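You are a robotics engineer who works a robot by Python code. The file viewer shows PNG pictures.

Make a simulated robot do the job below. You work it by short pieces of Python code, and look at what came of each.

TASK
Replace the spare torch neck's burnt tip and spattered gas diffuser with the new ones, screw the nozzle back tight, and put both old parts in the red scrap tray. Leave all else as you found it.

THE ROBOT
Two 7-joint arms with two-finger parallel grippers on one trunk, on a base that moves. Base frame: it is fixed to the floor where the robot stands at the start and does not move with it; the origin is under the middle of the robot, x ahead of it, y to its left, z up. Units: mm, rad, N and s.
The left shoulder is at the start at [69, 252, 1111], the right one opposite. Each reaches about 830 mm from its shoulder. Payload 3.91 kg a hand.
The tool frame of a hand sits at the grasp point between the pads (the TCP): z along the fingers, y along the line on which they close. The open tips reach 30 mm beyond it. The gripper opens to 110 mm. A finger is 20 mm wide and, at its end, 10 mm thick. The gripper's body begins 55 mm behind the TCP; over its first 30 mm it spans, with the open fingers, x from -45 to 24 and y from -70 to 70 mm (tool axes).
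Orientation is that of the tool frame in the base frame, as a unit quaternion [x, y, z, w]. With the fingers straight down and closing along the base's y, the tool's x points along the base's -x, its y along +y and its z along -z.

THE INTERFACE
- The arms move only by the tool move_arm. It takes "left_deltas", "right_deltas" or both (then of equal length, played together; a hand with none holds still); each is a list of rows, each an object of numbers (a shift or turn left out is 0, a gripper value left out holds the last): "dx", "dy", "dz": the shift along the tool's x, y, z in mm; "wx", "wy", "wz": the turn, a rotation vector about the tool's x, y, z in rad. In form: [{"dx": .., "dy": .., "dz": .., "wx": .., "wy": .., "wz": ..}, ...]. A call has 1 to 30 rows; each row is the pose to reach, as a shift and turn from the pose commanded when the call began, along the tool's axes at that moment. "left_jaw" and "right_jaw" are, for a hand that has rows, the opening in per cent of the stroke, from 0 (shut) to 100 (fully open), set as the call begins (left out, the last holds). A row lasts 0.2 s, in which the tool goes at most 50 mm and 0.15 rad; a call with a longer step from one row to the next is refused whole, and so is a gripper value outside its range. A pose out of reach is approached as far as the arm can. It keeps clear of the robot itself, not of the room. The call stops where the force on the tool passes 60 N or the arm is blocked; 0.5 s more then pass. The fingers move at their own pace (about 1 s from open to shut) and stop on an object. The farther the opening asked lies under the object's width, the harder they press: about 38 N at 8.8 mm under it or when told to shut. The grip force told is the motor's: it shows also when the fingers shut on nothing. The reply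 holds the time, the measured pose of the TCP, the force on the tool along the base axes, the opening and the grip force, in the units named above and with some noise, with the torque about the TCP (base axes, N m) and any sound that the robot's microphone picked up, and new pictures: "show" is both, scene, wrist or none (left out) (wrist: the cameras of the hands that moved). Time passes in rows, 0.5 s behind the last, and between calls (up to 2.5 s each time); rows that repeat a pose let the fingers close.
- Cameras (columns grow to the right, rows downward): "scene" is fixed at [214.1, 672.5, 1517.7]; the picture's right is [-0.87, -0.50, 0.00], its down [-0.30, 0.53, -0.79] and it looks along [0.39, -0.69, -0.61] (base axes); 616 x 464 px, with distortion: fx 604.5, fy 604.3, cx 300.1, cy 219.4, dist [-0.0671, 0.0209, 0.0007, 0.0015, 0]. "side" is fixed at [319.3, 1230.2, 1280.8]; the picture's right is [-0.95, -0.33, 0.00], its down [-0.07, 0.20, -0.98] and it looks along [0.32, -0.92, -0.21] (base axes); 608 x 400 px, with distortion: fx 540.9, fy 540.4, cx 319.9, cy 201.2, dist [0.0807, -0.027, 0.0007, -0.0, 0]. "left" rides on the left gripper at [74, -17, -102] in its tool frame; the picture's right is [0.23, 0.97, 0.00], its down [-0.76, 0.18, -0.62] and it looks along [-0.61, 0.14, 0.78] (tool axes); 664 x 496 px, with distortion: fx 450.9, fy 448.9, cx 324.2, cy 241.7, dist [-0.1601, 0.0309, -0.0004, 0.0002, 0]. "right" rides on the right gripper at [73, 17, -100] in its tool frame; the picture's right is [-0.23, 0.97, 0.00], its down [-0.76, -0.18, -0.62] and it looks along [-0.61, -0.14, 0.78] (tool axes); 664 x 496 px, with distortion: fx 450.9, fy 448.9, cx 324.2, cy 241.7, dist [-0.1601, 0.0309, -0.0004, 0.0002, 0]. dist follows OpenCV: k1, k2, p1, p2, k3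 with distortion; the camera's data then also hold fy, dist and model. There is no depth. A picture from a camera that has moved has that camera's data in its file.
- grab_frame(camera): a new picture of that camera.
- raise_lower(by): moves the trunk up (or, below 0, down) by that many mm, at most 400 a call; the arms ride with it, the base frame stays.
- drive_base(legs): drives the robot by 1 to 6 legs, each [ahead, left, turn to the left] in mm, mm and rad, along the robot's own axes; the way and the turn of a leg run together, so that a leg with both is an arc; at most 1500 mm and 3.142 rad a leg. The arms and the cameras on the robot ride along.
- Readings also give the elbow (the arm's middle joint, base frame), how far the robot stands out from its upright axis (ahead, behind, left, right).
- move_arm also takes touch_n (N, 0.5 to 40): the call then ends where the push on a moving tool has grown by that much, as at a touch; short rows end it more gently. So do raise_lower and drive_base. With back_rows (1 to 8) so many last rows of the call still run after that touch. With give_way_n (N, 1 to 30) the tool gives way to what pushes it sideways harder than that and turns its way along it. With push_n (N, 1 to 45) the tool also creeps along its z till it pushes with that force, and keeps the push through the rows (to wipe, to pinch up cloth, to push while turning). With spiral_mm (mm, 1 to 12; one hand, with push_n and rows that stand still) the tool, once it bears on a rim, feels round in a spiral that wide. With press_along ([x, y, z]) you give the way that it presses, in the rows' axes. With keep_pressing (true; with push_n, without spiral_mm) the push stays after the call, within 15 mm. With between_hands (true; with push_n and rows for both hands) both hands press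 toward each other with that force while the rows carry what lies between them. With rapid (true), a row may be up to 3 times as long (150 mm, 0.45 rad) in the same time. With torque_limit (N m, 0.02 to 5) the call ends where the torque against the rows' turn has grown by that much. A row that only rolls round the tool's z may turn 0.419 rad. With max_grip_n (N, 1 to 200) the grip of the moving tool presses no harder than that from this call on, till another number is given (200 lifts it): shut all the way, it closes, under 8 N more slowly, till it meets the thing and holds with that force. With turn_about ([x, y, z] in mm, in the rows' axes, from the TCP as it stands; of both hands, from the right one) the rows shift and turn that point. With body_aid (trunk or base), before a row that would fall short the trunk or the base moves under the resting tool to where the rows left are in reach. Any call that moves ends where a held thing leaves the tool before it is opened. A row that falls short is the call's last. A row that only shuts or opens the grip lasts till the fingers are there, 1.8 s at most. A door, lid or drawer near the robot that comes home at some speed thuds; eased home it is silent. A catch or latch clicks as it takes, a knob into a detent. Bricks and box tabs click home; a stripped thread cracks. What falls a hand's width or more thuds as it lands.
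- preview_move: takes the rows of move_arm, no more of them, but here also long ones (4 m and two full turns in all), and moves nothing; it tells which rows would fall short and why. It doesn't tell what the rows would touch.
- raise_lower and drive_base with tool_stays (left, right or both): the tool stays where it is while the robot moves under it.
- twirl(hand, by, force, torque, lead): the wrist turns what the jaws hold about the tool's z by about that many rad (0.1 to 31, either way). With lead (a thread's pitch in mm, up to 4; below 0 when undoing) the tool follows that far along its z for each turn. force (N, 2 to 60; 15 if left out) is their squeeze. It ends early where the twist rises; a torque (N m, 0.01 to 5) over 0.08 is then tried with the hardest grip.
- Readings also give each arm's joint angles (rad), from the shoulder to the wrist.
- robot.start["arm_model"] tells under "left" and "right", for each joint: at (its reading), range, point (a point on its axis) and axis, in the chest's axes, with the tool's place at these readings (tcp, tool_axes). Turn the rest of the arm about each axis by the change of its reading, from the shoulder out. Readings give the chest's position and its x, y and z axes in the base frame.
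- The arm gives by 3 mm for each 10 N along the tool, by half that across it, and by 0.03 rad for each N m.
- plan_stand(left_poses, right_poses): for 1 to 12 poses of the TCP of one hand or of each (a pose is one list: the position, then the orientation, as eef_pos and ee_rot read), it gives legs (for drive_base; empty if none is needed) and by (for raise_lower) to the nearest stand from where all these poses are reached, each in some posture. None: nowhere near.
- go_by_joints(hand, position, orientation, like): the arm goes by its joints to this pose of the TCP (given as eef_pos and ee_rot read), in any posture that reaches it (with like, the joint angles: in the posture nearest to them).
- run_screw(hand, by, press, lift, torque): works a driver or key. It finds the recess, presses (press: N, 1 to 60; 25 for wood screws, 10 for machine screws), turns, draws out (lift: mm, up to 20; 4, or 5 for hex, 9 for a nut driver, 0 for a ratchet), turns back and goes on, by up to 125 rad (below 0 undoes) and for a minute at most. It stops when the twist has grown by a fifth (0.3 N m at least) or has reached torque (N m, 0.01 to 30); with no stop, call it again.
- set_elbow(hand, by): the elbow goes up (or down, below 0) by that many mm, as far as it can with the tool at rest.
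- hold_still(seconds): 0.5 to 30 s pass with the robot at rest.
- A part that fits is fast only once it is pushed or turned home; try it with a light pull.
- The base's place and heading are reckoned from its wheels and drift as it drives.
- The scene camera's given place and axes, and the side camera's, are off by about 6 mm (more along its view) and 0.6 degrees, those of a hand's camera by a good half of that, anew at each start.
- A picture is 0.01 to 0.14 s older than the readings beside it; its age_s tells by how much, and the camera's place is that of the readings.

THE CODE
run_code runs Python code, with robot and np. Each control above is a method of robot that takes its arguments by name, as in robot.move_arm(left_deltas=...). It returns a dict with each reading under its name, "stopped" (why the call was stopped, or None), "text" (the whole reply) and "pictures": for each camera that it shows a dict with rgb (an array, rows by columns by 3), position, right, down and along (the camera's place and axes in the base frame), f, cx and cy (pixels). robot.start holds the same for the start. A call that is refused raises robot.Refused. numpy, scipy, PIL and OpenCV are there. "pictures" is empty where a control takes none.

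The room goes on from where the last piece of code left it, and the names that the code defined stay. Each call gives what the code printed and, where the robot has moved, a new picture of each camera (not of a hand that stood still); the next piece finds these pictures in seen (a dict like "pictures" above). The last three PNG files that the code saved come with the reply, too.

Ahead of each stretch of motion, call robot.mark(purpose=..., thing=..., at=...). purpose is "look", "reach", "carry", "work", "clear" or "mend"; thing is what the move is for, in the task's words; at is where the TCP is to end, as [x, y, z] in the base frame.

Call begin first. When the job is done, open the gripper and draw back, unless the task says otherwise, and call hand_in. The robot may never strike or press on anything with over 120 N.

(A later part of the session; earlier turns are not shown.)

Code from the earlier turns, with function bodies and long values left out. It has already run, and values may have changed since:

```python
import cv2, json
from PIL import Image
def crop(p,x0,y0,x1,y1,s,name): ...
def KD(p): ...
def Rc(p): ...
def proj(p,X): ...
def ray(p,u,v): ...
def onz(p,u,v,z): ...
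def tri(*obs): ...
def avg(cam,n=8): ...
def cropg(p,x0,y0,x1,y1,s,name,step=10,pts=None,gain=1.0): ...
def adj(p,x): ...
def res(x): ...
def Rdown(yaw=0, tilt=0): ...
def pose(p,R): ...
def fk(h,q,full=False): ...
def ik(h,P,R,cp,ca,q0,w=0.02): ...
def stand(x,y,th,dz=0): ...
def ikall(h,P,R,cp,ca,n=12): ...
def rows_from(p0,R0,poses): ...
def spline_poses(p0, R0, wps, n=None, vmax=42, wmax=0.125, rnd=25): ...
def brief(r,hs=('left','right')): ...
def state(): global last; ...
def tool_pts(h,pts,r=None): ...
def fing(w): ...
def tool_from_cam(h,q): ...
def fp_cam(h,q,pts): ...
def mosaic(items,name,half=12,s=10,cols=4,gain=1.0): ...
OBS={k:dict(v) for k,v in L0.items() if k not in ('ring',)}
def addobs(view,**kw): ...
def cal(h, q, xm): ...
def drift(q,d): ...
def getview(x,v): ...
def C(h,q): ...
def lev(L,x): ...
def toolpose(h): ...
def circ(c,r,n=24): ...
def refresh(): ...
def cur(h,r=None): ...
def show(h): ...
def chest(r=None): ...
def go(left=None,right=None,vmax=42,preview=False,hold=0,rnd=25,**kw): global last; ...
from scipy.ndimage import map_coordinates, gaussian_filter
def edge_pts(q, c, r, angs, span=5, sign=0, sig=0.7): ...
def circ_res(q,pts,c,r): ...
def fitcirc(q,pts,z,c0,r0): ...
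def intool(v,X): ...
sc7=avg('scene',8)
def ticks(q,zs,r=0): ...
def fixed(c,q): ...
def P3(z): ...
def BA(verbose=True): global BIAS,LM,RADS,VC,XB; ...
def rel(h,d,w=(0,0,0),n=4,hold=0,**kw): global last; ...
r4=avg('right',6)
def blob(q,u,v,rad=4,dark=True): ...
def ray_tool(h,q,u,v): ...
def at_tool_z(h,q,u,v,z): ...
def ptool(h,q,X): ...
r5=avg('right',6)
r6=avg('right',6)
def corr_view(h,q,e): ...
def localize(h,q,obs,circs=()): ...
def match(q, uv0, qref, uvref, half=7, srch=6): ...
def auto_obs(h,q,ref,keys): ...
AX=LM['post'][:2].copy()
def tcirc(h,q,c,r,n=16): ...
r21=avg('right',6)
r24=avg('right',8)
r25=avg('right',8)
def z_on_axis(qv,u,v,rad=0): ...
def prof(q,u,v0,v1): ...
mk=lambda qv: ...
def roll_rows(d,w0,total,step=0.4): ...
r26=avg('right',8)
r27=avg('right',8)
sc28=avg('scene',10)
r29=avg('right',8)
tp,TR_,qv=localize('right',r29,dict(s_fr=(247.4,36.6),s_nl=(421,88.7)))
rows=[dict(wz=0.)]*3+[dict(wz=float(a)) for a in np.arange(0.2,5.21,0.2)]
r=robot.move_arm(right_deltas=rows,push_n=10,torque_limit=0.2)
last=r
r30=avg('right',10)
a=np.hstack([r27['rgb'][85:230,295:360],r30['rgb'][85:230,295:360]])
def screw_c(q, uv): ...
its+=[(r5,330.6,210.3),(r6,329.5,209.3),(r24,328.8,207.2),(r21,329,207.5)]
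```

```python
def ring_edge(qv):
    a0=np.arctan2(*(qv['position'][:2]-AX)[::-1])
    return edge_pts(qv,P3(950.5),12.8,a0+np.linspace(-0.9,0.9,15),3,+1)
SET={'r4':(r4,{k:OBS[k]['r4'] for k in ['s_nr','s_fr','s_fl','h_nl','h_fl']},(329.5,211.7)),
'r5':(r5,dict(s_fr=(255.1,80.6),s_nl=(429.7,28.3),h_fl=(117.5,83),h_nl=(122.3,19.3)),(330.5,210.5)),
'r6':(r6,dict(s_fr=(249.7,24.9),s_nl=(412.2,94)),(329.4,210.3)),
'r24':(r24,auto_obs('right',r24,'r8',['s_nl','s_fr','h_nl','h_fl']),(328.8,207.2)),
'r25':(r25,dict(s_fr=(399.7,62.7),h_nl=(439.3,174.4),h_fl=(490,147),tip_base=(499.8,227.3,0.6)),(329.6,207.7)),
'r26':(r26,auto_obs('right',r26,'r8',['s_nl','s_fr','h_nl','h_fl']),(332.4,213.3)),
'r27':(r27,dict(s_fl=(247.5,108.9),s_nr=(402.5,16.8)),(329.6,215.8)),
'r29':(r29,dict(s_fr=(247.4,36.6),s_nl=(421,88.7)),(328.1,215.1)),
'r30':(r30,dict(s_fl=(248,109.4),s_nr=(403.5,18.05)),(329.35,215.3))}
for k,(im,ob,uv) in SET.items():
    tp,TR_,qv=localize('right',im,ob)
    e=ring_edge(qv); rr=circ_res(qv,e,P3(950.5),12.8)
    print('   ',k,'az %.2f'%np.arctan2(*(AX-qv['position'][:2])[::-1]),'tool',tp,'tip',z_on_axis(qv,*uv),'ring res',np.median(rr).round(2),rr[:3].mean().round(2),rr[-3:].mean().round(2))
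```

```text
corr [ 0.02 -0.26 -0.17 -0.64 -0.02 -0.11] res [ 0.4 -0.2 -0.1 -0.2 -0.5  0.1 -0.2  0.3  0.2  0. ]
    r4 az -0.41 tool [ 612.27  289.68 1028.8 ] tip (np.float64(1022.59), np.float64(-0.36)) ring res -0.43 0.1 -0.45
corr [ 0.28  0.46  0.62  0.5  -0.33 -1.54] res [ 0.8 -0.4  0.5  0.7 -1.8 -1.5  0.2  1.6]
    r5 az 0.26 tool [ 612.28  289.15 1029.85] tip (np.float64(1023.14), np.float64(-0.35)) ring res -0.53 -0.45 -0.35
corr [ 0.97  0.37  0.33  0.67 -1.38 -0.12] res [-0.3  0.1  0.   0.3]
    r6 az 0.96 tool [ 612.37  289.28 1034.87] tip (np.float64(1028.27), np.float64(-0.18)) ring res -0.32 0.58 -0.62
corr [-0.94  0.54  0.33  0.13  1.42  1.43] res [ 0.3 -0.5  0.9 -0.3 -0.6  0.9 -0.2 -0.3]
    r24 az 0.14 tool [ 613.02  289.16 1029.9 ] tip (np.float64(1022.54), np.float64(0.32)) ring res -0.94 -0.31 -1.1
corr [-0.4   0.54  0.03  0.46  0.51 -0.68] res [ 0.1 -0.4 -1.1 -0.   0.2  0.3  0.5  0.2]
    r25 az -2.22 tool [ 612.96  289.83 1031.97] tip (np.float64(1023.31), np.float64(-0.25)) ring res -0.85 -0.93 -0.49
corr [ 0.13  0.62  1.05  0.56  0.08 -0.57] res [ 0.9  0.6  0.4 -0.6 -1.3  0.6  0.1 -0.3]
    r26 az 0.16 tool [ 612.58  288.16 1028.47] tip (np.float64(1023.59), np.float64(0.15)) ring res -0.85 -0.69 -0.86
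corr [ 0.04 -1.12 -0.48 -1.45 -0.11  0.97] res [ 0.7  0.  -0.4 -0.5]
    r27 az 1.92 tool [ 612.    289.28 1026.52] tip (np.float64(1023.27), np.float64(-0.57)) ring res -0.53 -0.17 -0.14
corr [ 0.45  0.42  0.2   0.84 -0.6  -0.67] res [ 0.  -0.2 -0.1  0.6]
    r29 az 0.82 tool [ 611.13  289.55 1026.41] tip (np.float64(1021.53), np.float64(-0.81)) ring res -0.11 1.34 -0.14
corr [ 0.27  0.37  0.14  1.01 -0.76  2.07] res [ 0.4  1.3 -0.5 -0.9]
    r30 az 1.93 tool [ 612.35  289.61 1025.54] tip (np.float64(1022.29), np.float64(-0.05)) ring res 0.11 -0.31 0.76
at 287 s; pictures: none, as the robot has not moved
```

```python
print(last['text'])
r=robot.move_arm(right_deltas=[dict(dz=-2.)]+[dict(dz=-4.)]*5); last=r; brief(r,['right']); print(r.get('right_mean force')); refresh()
r31=avg('right',10)
for nm,uv,hf in [('ring',(328,98),9),('brass',(328,110),8),('holes',(329,133),9),('top',(329.6,215.8),6),('s_fl',(247.5,108.9),7),('s_nr',(402.5,16.8),7)]:
    m,mx=match(r31,uv,r30,uv,half=hf,srch=8); print(nm,m-uv,round(mx,2))
```

```text
clock: 287.5
left_eef_pos: [638.2, 600.4, 1117.4]
left_ee_rot: [-0.444, 0.896, 0.0, 0.002]
left_contact_force: [-0.4, 0.4, -0.7]
left_torque: [-0.04, -0.01, -0.01]
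left_gripper_width: 25.4
left_finger_force: 37.3
left_joint angles: [2.386, 1.084, -1.396, 2.039, 1.939, -1.909, 1.958]
left_elbow: [466.9, 835.8, 1197.1]
right_eef_pos: [611.8, 289.7, 1026.4]
right_ee_rot: [0.876, -0.482, 0.004, 0.003]
right_contact_force: [0.8, -2.1, 9.9]
right_torque: [-0.06, -0.06, 0.05]
right_gripper_width: 8.5
right_finger_force: 37.6
right_joint angles: [2.391, 0.281, -1.648, 1.955, -1.26, 1.478, 2.646]
right_elbow: [605.1, -17.4, 1240.0]
right joints allow a turn about the tool's z of: [0.698, -5.585]
trunk travel left (down, up): [-394.0, 120.0]
robot x, y, heading: [228.9, 300.4, -0.008]
stands out: [465.0, 293.0, 603.0, 371.0]
chest position: [279.0, 300.6, 1138.0]
chest axes: [[0.8882, -0.0057, -0.4595], [0.0065, 1.0, 0.0002], [0.4595, -0.0031, 0.8882]]
t 288.7 stopped: None
right [ 611.9  289.7 1026.4] yaw 2.136 z [0.001, -0.007, -1.0] F [-0.6, -0.6, 2.8] T [-0.01, -0.03, 0.01] w 8.5 g 38.6 q [ 2.39  0.28 -1.65  1.96 -1.26  1.48  2.64] el [605.1, -17.4, 1240.0]
right joints allow a turn about the tool's z of: [0.698, -5.585]
[0.12, -0.03, 2.56]
ring [-0.25  0.  ] 0.98
brass [-0.25 -0.25] 0.99
holes [-0.25  0.  ] 0.99
top [0. 0.] 1.0
s_fl [-1.   0.5] 0.99
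s_nr [-2. -1.] 0.99
at 289 s; pictures: scene, side
```

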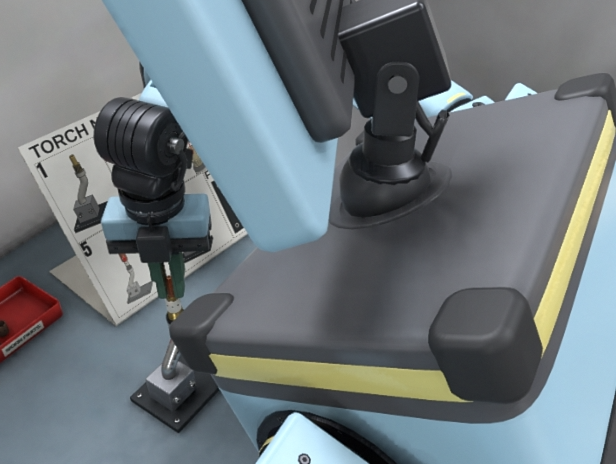

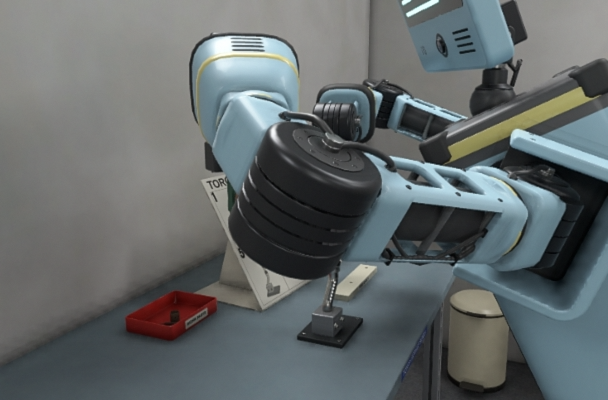

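```python
r=robot.move_arm(right_deltas=[dict(dz=-2.)]+[dict(dz=-3.5)]*5); last=r; brief(r,['right']); print(r.get('right_mean force')); refresh()
r32=avg('right',10)
for nm,uv,hf in [('ring',(328,98),9),('brass',(328,110),8),('holes',(329,133),9),('top',(329.6,215.8),6),('s_fl',(247.5,108.9),7),('s_nr',(402.5,16.8),7)]:
    m,mx=match(r32,uv,r30,uv,half=hf,srch=8); print(nm,m-uv,round(mx,2))
```

```text
t 290.0 stopped: None
right [ 612.3  290.2 1028.5] yaw 2.136 z [0.001, -0.007, -1.0] F [0.3, 0.3, -1.2] T [0.01, -0.02, -0.02] w 8.5 g 37.9 q [ 2.4   0.28 -1.64  1.95 -1.25  1.48  2.64] el [605.7, -16.3, 1238.8]
right joints allow a turn about the tool's z of: [0.698, -5.585]
[1.14, 0.71, -0.41]
ring [-0.5 -1.5] 0.93
brass [-0.75 -1.5 ] 0.98
holes [-0.5  -2.25] 0.97
top [0. 0.] 1.0
s_fl [-0.5 -0.5] 0.98
s_nr [-3.   -1.25] 0.98
at 290 s; pictures: scene, side
```

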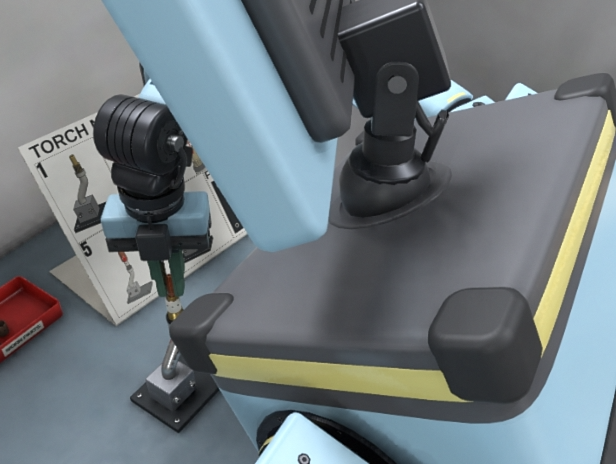

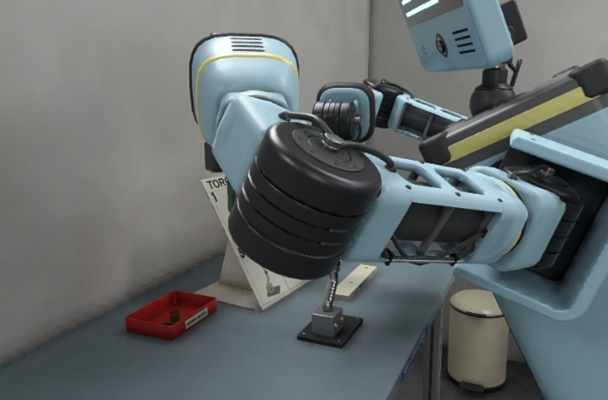

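```python
sc32=avg('scene',24)
a=np.hstack([im['rgb'][265:320,155:190] for im in (sc7,sc28,sc32)])
Image.fromarray(cv2.resize((a*1.2).clip(0,255).astype(np.uint8),None,fx=14,fy=14,interpolation=cv2.INTER_CUBIC)).save('a.png')
for nm,im in (('old',sc7),('r28',sc28),('now',sc32)):
    print(nm,[int(im['rgb'][v,168:170,1].mean()) for v in range(269,279)])
    print('   ',[int(im['rgb'][v,170:173,1].mean()) for v in range(292,303)])
r32=avg('right',16)
tp,TR_,qv=localize('right',r32,dict(s_fl=(247.5,108.9),s_nr=(400.5,16.8)))
print('tool',tp,'post in tool',TR_.inv().apply(LM['post']-tp),z_on_axis(qv,329.35,215.3))
cropg(r32,295,125,360,225,10,'b.png',gain=1.3)
```

```text
old [188, 186, 185, 185, 187, 181, 104, 35, 29, 27]
    [21, 21, 21, 19, 24, 63, 87, 67, 55, 54, 54]
r28 [188, 192, 190, 190, 159, 66, 41, 65, 47, 32]
    [47, 52, 52, 55, 52, 64, 83, 75, 83, 126, 163]
now [191, 195, 197, 196, 161, 66, 37, 61, 49, 36]
    [44, 52, 53, 54, 49, 63, 84, 75, 83, 126, 163]
corr [-0.28 -0.89 -0.68 -1.73  0.72 -0.64] res [ 0.5 -1.1 -0.2  0.4]
tool [ 612.14  288.85 1030.12] post in tool [-0.51 -0.68 37.47] (np.float64(1025.93), np.float64(-0.53))
at 290 s; pictures: a.png, b.png
```

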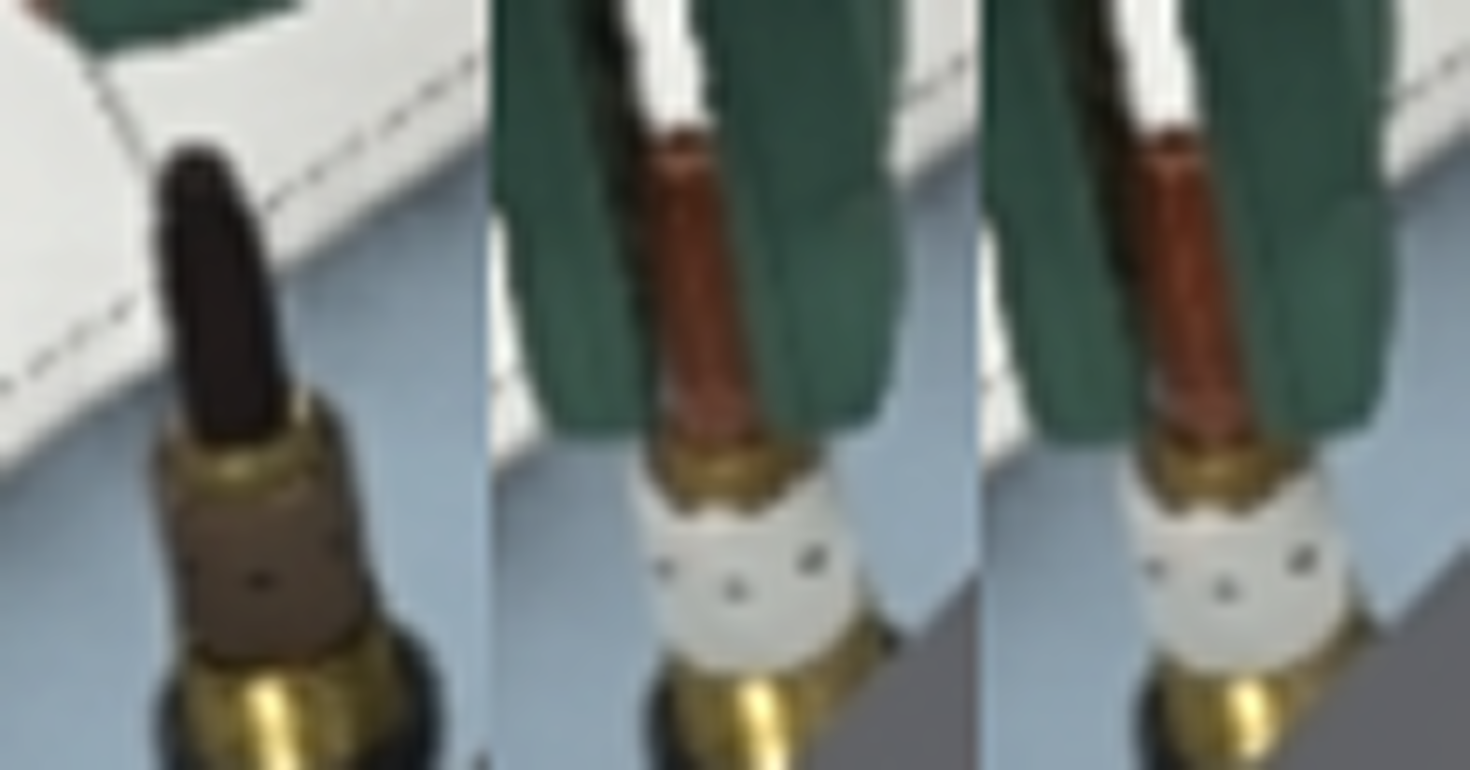

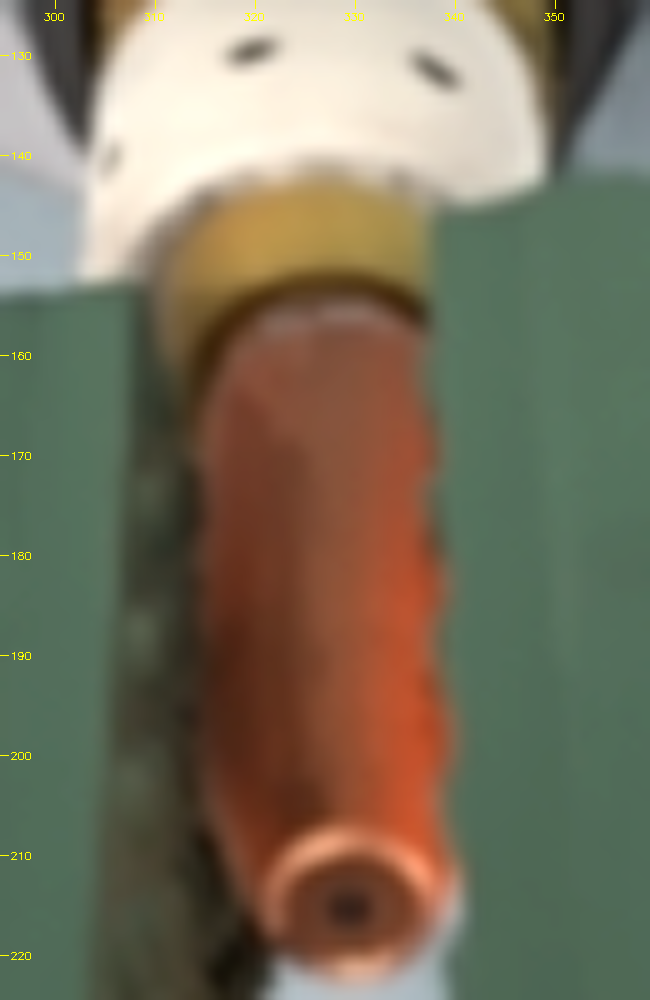

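```python
d=TR_.inv().apply([0.6,-0.1,0]); print(d)
robot.mark(purpose='work',thing='new tip',at=[612.5,289.3,1026])
rows=[dict(dx=float(d[0]),dy=float(d[1]),dz=2.0)]*12
r=robot.move_arm(right_deltas=rows,push_n=25); last=r; brief(r,['right']); print(r.get('right_mean force')); refresh()
r33=avg('right',10)
def cmp30(im):
    for nm,uv,hf in [('ring',(328,98),9),('brass',(328,110),8),('holes',(329,133),9),('base',(325,158),4),('top',(329.6,215.8),6),('s_fl',(247.5,108.9),7),('s_nr',(402.5,16.8),7)]:
        m,mx=match(im,uv,r30,uv,half=hf,srch=8); print(nm,m-uv,round(mx,2))
cmp30(r33)
a=np.hstack([r30['rgb'][85:230,295:360],r33['rgb'][85:230,295:360]])
Image.fromarray(cv2.resize((a*1.3).clip(0,255).astype(np.uint8),None,fx=8,fy=8,interpolation=cv2.INTER_CUBIC)).save('a.png')
```

```text
[ 0.41 -0.45  0.  ]
t 292.6 stopped: None
right [ 612.1  288.8 1025.7] yaw 2.137 z [0.006, -0.006, -1.0] F [-0.5, -3.6, 25.2] T [-0.1, 0.04, 0.05] w 8.5 g 37.7 q [ 2.39  0.28 -1.65  1.96 -1.26  1.48  2.65] el [601.1, -16.8, 1240.4]
right joints allow a turn about the tool's z of: [0.349, -5.585]
[-0.03, -3.31, 24.07]
ring [0.   0.75] 0.98
brass [0.5 1. ] 0.98
holes [0. 1.] 0.97
base [-0.5   1.25] 0.96
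top [0. 1.] 0.99
s_fl [0.25 0.75] 0.99
s_nr [-0.25 -0.75] 0.99
at 293 s; pictures: scene, right, side, a.png
```

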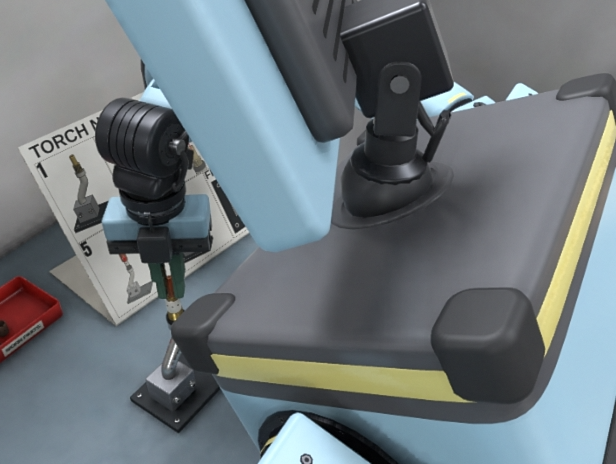

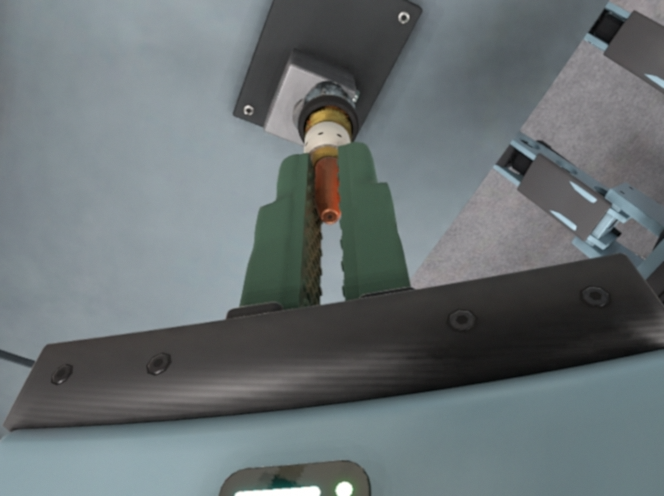

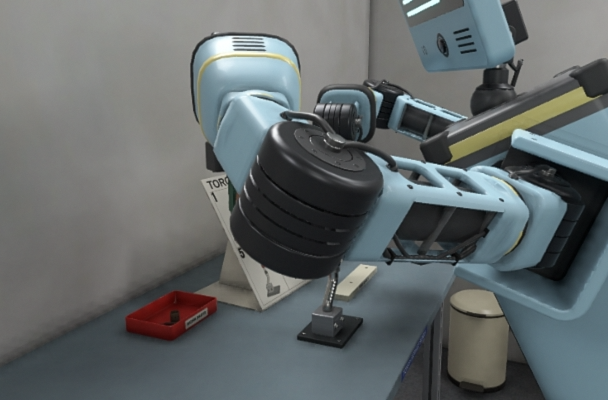

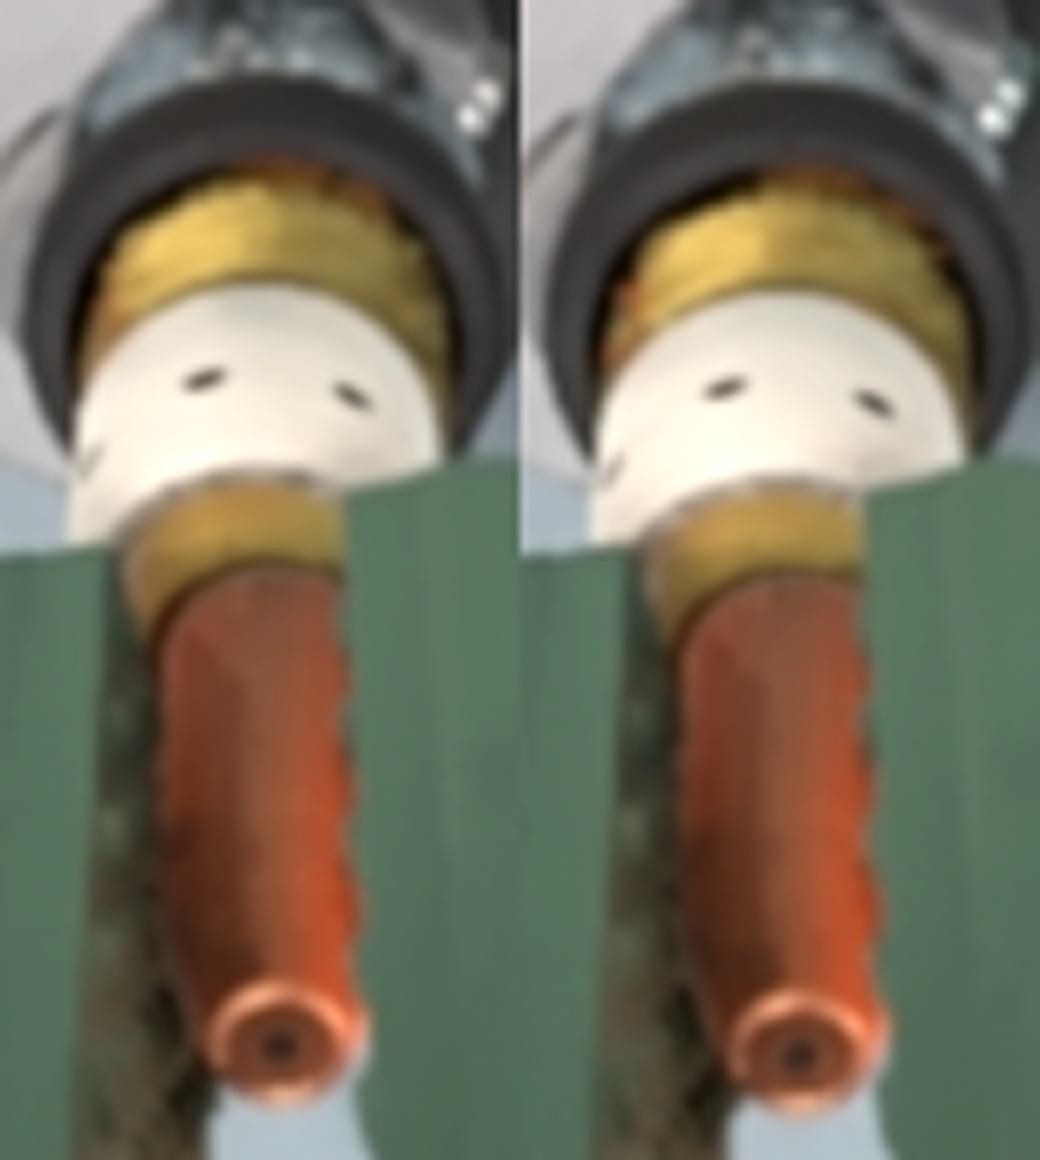

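```python
sc33=avg('scene',30)
a=np.hstack([im['rgb'][265:320,155:190] for im in (sc7,sc33,sc32)])
Image.fromarray(cv2.resize((a*1.2).clip(0,255).astype(np.uint8),None,fx=14,fy=14,interpolation=cv2.INTER_CUBIC)).save('a.png')
for nm,im in (('old',sc7),('pushed',sc33),('lifted',sc32)):
    print(nm)
    print(im['rgb'][271:280,165:173,1])
tp,TR_,qv=localize('right',r33,dict(s_fl=(248.25,110.15),s_nr=(403.25,17.3)))
e=ring_edge(qv); rr=circ_res(qv,e,P3(950.5),12.8)
print('tool',tp,'post in tool',TR_.inv().apply(LM['post']-tp),z_on_axis(qv,329.35,216.3),np.median(rr),rr[:3].mean(),rr[-3:].mean())
```

```text
old
[[186 186 185 185 185 185 185 184]
 [187 186 185 186 185 185 185 184]
 [186 188 187 188 187 187 186 184]
 [180 190 187 182 181 186 188 185]
 [171 180 131 104 104 130 178 186]
 [156 136  68  35  36  59 126 182]
 [152  92  37  29  30  30  86 165]
 [157  72  26  28  27  25  53 126]
 [159  72  25  21  21  20  31  89]]
pushed
[[ 76 159 191 191 187 119  57  52]
 [ 73 159 192 192 189 138  62  52]
 [ 65 153 193 192 190 150  67  51]
 [ 47 134 190 190 189 149  67  52]
 [ 32  97 151 128 123 100  56  54]
 [ 26  50  82  61  54  63  56  56]
 [ 25  40  64  61  61  72  60  56]
 [ 15  27  59  79  72  59  51  55]
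 [ 23  20  28  46  37  38  46  55]]
lifted
[[101 179 197 201 193 102  52  52]
 [ 81 166 198 201 192 106  53  53]
 [ 50 134 176 164 159 109  59  55]
 [ 29  79  98  66  66  70  53  54]
 [ 21  39  49  35  40  52  52  55]
 [ 23  36  54  63  60  62  56  56]
 [ 23  26  36  55  44  44  53  57]
 [ 26  27  27  39  34  35  47  57]
 [ 24  27  27  39  33  36  44  57]]
corr [ 0.4  -0.36 -0.56 -0.83 -0.43 -0.52] res [ 0.3 -0.8 -0.4  0.3]
tool [ 612.05  289.05 1025.83] post in tool [-0.24 -0.45 33.19] (np.float64(1022.5), np.float64(-0.52)) -0.3127764653512013 -0.06969302820886407 1.2034385759915363
at 293 s; pictures: a.png
```

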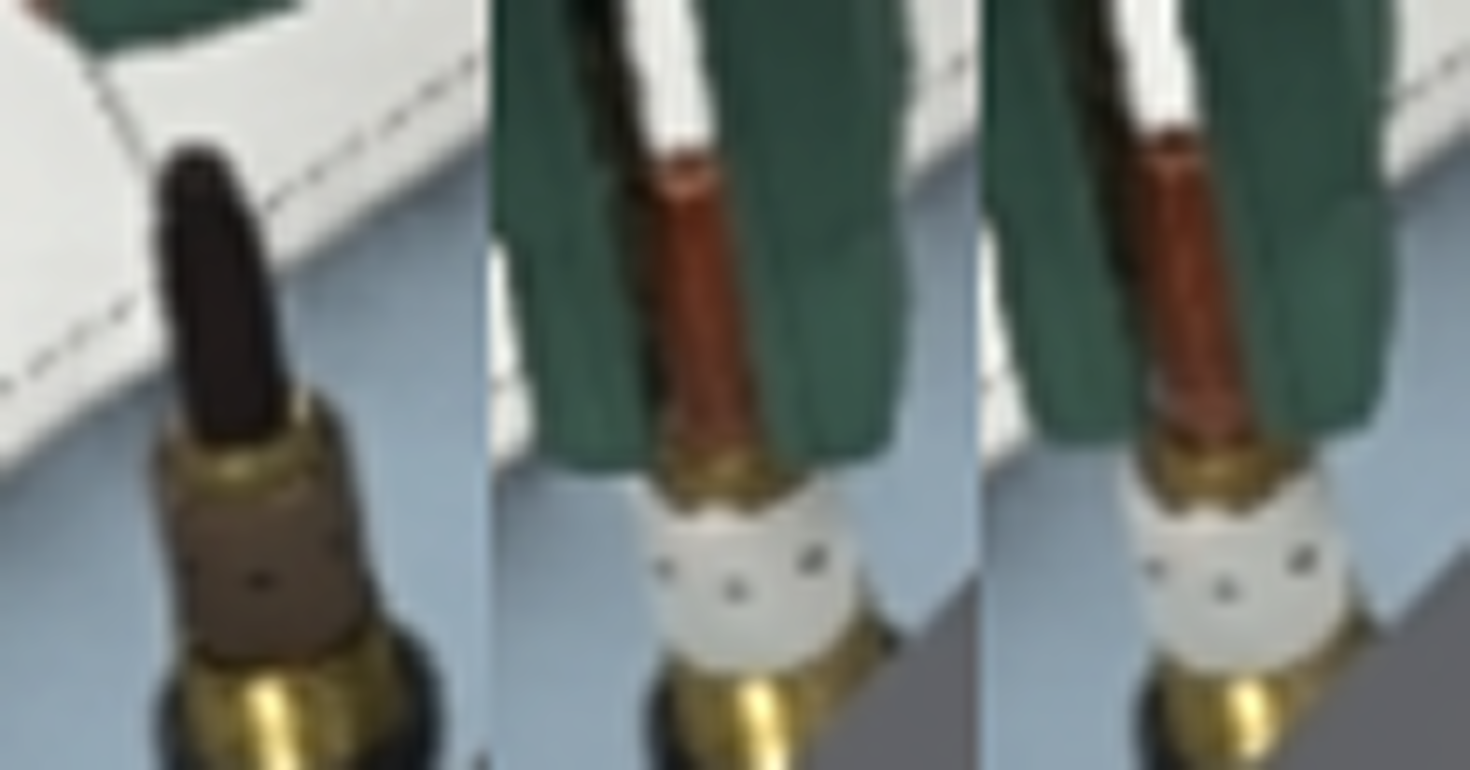

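```python
r=robot.move_arm(right_deltas=[dict(dz=-3.),dict(dz=-6.)]+[dict(dz=-8.5)]*4); last=r; brief(r,['right']); print(r.get('right_mean force')); refresh()
r34=avg('right',10); cmp30(r34)
```

```text
t 293.9 stopped: None
right [ 612.1  288.8 1025.7] yaw 2.137 z [0.006, -0.006, -1.0] F [-0.5, -0.5, 8.0] T [-0.02, -0.01, -0.02] w 8.5 g 38.2 q [ 2.39  0.28 -1.65  1.96 -1.26  1.48  2.65] el [601.1, -16.8, 1240.4]
right joints allow a turn about the tool's z of: [0.698, -5.585]
[0.19, -0.76, 6.22]
ring [0.   0.75] 0.97
brass [0.75 0.75] 0.99
holes [0. 1.] 0.97
base [-0.5   1.25] 0.96
top [0. 1.] 0.99
s_fl [0.  0.5] 0.98
s_nr [-0.25 -1.  ] 0.99
at 294 s; pictures: scene, side
```

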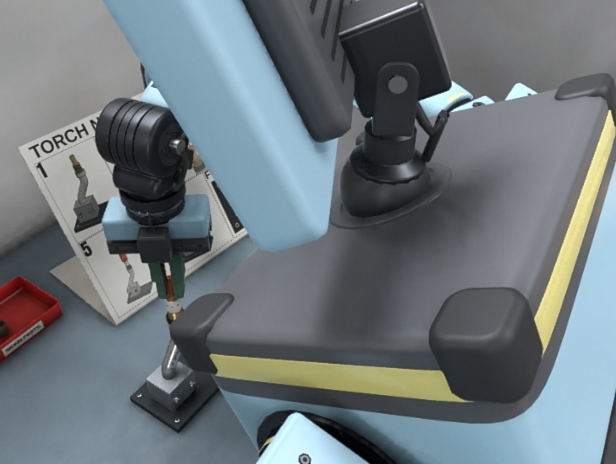

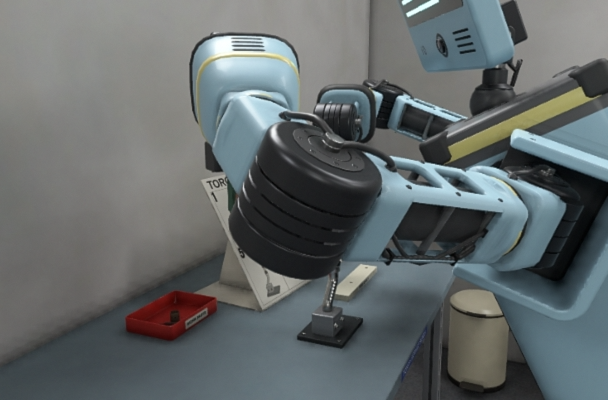

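```python
r=robot.move_arm(right_deltas=[dict(dz=-2.5)]+[dict(dz=-4.5)]*5); last=r; brief(r,['right']); print(r.get('right_mean force')); refresh()
r35=avg('right',10); cmp30(r35)
sc35=avg('scene',20); print(sc35['rgb'][272:278,166:172,1])
```

```text
t 295.2 stopped: None
right [ 611.5  290.4 1027. ] yaw 2.137 z [0.005, -0.007, -1.0] F [0.6, -0.3, 0.2] T [-0.01, -0.01, -0.01] w 8.5 g 37.7 q [ 2.39  0.28 -1.64  1.96 -1.26  1.48  2.65] el [605.3, -17.1, 1240.2]
right joints allow a turn about the tool's z of: [0.698, -5.585]
[-0.07, 0.12, 0.02]
ring [ 0.   -0.25] 0.96
brass [ 0.  -0.5] 0.98
holes [ 0.25 -0.5 ] 0.98
base [-0.25  0.  ] 0.88
top [0. 1.] 0.99
s_fl [0.25 0.  ] 0.99
s_nr [-0.75 -1.25] 0.99
[[172 191 191 186 117  56]
 [161 190 190 182 114  56]
 [127 166 154 133  87  52]
 [ 84 101  83  66  56  49]
 [ 50  63  62  66  67  53]
 [ 35  67  90  92  72  54]]
at 295 s; pictures: scene, side
```

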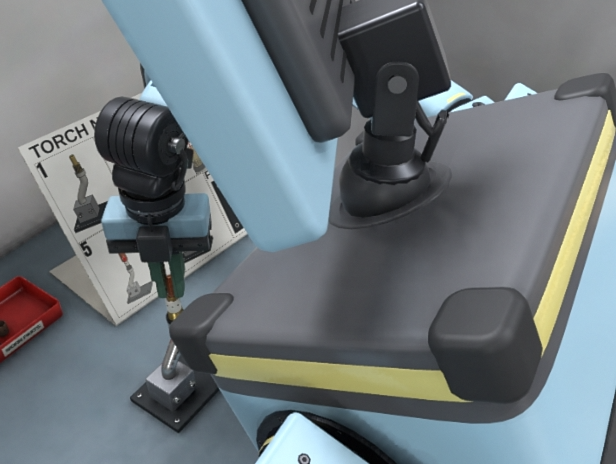

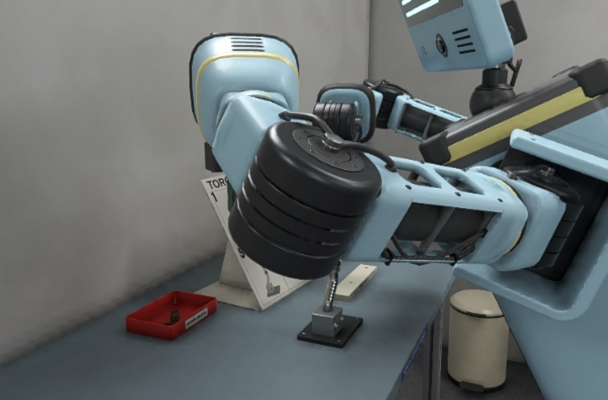

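```python
robot.mark(purpose='mend',thing='new tip',at=[612.5,289.3,1026])
rows=[dict(wz=-float(a)) for a in np.linspace(0.35,5.25,15)]
r=robot.move_arm(right_deltas=rows); last=r; brief(r,['right']); refresh()
r36=avg('right',10); q=C('right',r36)
ob={k:screw_c(r36,proj(q,LM[k])) for k in ['s_fr','s_nl']}
tp,TR_,qv=localize('right',r36,ob)
e=ring_edge(qv); rr=circ_res(qv,e,P3(950.5),12.8)
uv=blob(r36,329.3,216.3,2.5)
print('tool',tp,TR_.as_matrix()[:,2].round(4).tolist(),'post in tool',TR_.inv().apply(LM['post']-tp),uv,z_on_axis(qv,*uv),np.median(rr),rr[:3].mean(),rr[-3:].mean())
cropg(r36,290,80,365,230,8,'a.png',pts=mk(qv),gain=1.2)
```

```text
t 298.7 stopped: None
right [ 611.4  290.  1027.5] yaw 1.106 z [0.004, 0.0, -1.0] F [0.5, 0.1, -0.5] T [0.03, 0.01, 0.03] w 8.5 g 37.8 q [ 2.11  0.27 -1.36  1.96 -1.43  1.76 -2.54] el [622.4, -13.5, 1155.2]
right joints allow a turn about the tool's z of: [5.934, -0.349]
corr [ 0.12 -0.25 -0.15 -0.34 -0.15 -0.53] res [ 0.2 -0.3 -0.3  0.2]
tool [ 612.11  288.86 1027.43] [0.0041, -0.0024, -1.0] post in tool [-0.57  0.01 34.78] (np.float64(329.1), np.float64(216.2)) (np.float64(1023.37), np.float64(0.03)) -0.3174503174809003 0.8599316587353031 -0.10465760974472955
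at 299 s; pictures: scene, right, side, a.png
```

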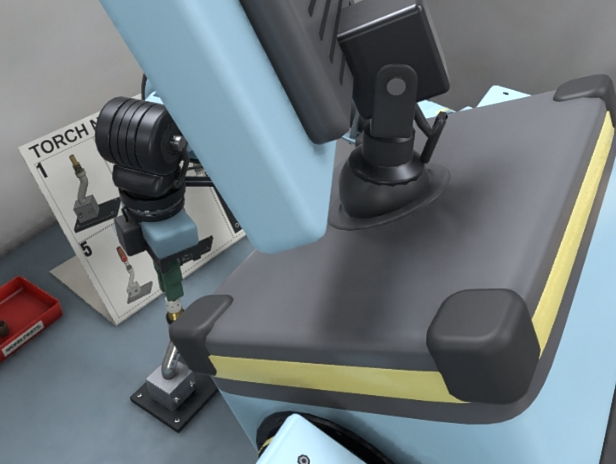

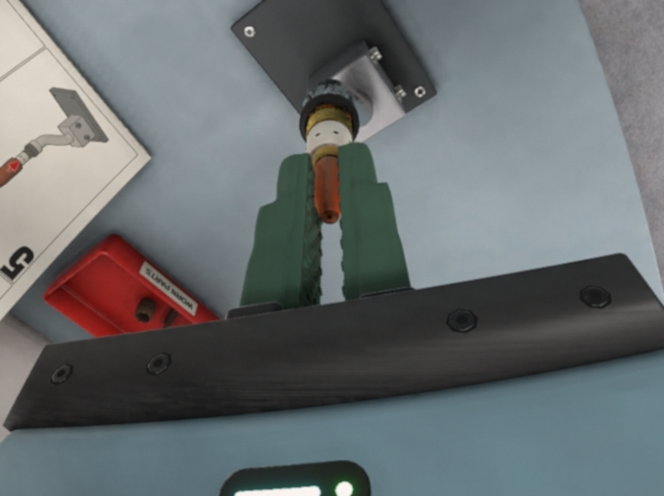

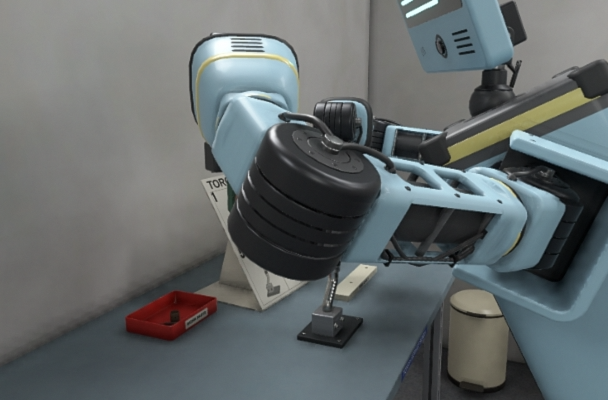

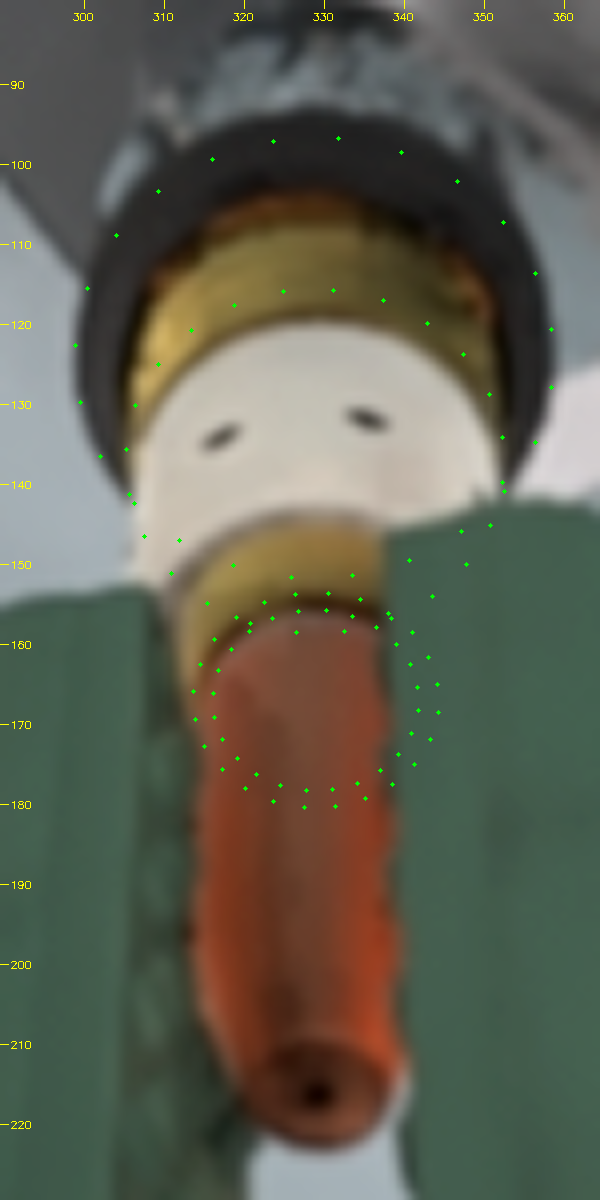

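```python
robot.mark(purpose='work',thing='new tip',at=[612.5,289.3,1026])
rows=[dict(dx=-0.2,wz=float(a),dz=float(4.2*a/5.25)) for a in np.linspace(0.19,5.25,28)]
r=robot.move_arm(right_deltas=rows,torque_limit=0.12); last=r; brief(r,['right']); refresh()
r37=avg('right',10); cmp30(r37)
sc37=avg('scene',20); print(sc37['rgb'][272:278,166:172,1])
```

```text
t 304.6 stopped: None
right [ 611.5  290.4 1025.3] yaw 2.134 z [0.005, -0.003, -1.0] F [-0.5, 1.0, 2.5] T [0.06, 0.01, 0.01] w 8.5 g 38.2 q [ 2.46  0.28 -1.73  1.96 -1.21  1.39  2.62] el [596.7, -17.0, 1257.6]
right joints allow a turn about the tool's z of: [0.698, -5.585]
ring [1. 2.] 0.94
brass [1.25 2.25] 0.98
holes [1.  2.5] 0.95
base [6.75 2.25] 0.51
top [0.   1.25] 0.98
s_fl [0.75 0.5 ] 0.98
s_nr [ 0.25 -0.5 ] 0.99
[[165 189 188 187 147  66]
 [152 190 188 185 149  66]
 [127 184 175 165 143  66]
 [ 71 110 106 101  99  57]
 [ 35  54  50  56  63  54]
 [ 39  74  84  83  78  58]]
at 305 s; pictures: scene, right, side
```

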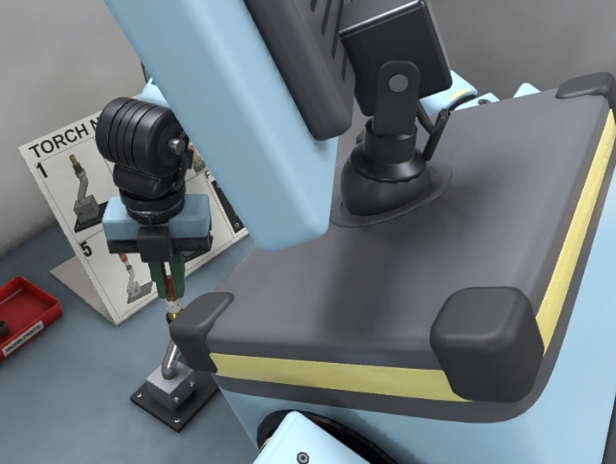

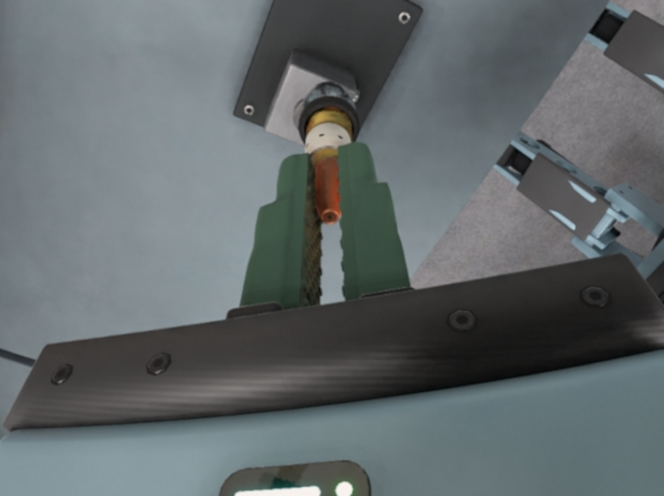

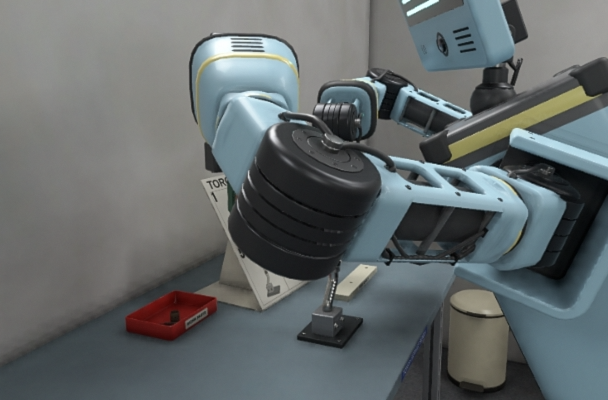

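```python
def regrip_back(h,total,d=(0,0,0),jaw=14,dzup=0):
    global last
    n=int(np.ceil(total/0.4))
    rows=[dict(wz=0.)]+[dict(dx=float(d[0]),dy=float(d[1]),dz=float(d[2]),wz=0.)]*(1 if np.any(d) else 0)+[dict(dx=float(d[0]),dy=float(d[1]),dz=float(d[2]),wz=-float(a)) for a in np.linspace(0,total,n+1)[1:]]
    r=robot.move_arm(**{h+'_deltas':rows,h+'_jaw':jaw}); last=r; brief(r,[h]); refresh()
def look_tip(guess=(329,215)):
    im=avg('right',10); q=C('right',im); ob={}
    for k in ['s_fr','s_nl','s_nr','s_fl']:
        uv=proj(q,LM[k])
        if 8<uv[1]<125 and abs(uv[0]-328)>45: ob[k]=screw_c(im,uv)
    tp,TR_,qv=localize('right',im,ob)
    e=ring_edge(qv); rr=circ_res(qv,e,P3(950.5),12.8)
    g=gaussian_filter(im['rgb'].astype(float).mean(2),1); dog=g-gaussian_filter(g,2.5)
    u0,v0=int(guess[0]),int(guess[1]); w=dog[v0-5:v0+5,u0-5:u0+6]; iy,ix=np.unravel_index(w.argmin(),w.shape)
    uv=blob(im,u0-5+ix,v0-5+iy,2.6)
    print('tool',tp,TR_.as_matrix()[:,2].round(4).tolist(),'post in tool',TR_.inv().apply(LM['post']-tp),uv,z_on_axis(qv,*uv),'ring',np.median(rr).round(2),rr[:3].mean().round(2),rr[-3:].mean().round(2))
    cropg(im,290,80,365,230,8,'a.png',pts=mk(qv),gain=1.2)
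    return im,tp,TR_,qv
regrip_back('right',5.2,d=(0,0,-1.5))
r38,tp,TR_,qv=look_tip()
```

```text
t 308.5 stopped: None
right [ 613.3  290.1 1026.2] yaw 1.059 z [0.001, -0.002, -1.0] F [-0.4, -0.5, 0.0] T [-0.02, -0.01, -0.02] w 15.4 g 0.1 q [ 2.1   0.27 -1.36  1.96 -1.44  1.76 -2.5 ] el [623.4, -9.8, 1153.3]
right joints allow a turn about the tool's z of: [5.934, -0.524]
corr [-0.44 -0.69 -0.26 -0.65  0.9  -1.85] res [ 0.3 -1.3 -0.4  0.7]
tool [ 613.02  289.34 1025.72] [0.0005, -0.0025, -1.0] post in tool [ 0.24  0.48 33.07] (np.float64(329.7), np.float64(215.5)) (np.float64(1022.65), np.float64(0.22)) ring -0.85 0.69 -0.97
at 308 s; pictures: scene, right, side, a.png
```

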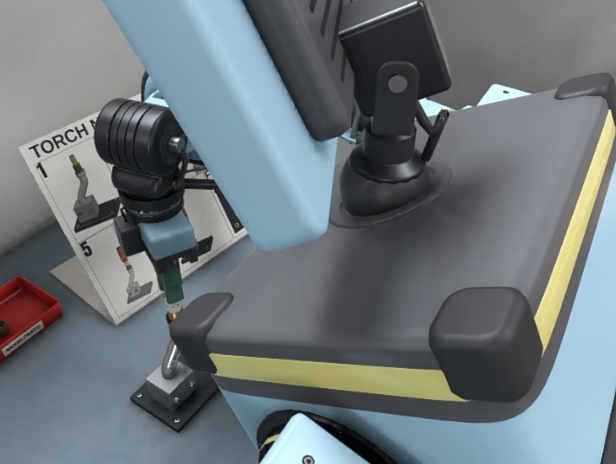

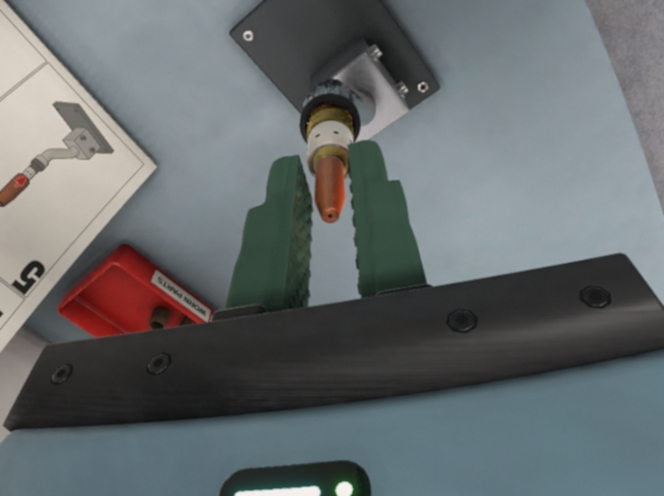

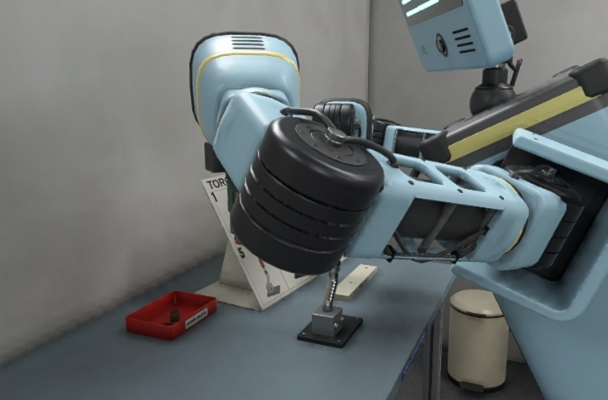

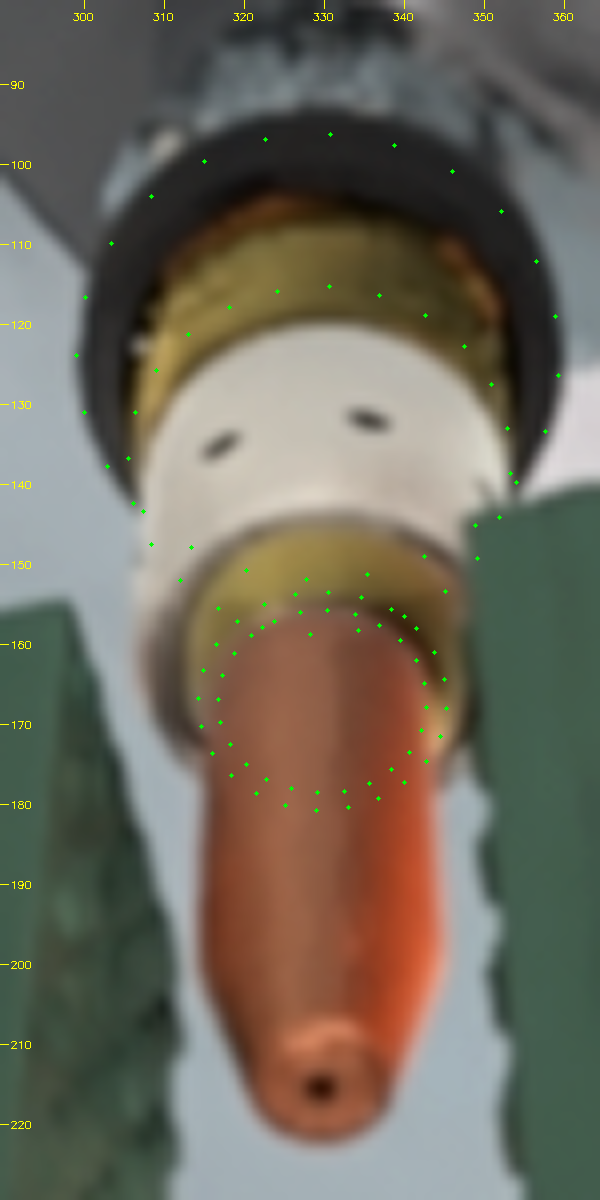

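```python
def stroke(h,total=5.2,push=5,tl=0.12,d=(0,0,0),step=0.22):
    global last
    r=robot.move_arm(**{h+'_deltas':[dict(dx=float(d[0]),dy=float(d[1]),dz=float(d[2]))],h+'_jaw':0}); last=r; brief(r,[h])
    n=int(np.ceil(total/step))
    rows=[dict(wz=0.)]*2+[dict(wz=float(a)) for a in np.linspace(0,total,n+1)[1:]]
    r=robot.move_arm(**{h+'_deltas':rows},push_n=push,torque_limit=tl); last=r; brief(r,[h]); refresh(); return r
r=stroke('right',d=(0.1,0.3,0))
r39=avg('right',10); cmp30(r39)
sc39=avg('scene',20); print(sc39['rgb'][272:278,166:172,1])
```

```text
t 309.0 stopped: None
right [ 613.   289.4 1025. ] yaw 1.059 z [0.001, -0.002, -1.0] F [0.3, 2.2, -0.5] T [0.03, 0.02, -0.02] w 8.6 g 38.2 q [ 2.1   0.27 -1.36  1.96 -1.44  1.76 -2.5 ] el [620.7, -13.3, 1154.9]
right joints allow a turn about the tool's z of: [5.934, -0.524]
t 314.7 stopped: None
right [ 612.5  289.5 1024.9] yaw 2.127 z [0.005, -0.003, -1.0] F [0.1, 0.3, 6.7] T [0.0, 0.03, 0.06] w 8.6 g 37.8 q [ 2.33  0.29 -1.59  1.96 -1.3   1.53  2.67] el [609.6, -16.0, 1221.2]
right joints allow a turn about the tool's z of: [0.349, -5.585]
ring [0.   0.75] 0.97
brass [1.   0.75] 0.98
holes [-0.25  1.25] 0.97
base [-2.25  1.25] 0.55
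top [-0.25  0.5 ] 0.99
s_fl [-0.25  0.25] 0.99
s_nr [-0.5  -1.25] 0.99
[[158 196 196 195 154  67]
 [144 196 196 196 165  71]
 [136 195 188 182 157  69]
 [ 98 152 122 111 102  56]
 [ 44  80  61  52  62  55]
 [ 34  62  76  72  71  60]]
at 315 s; pictures: scene, right, side
```

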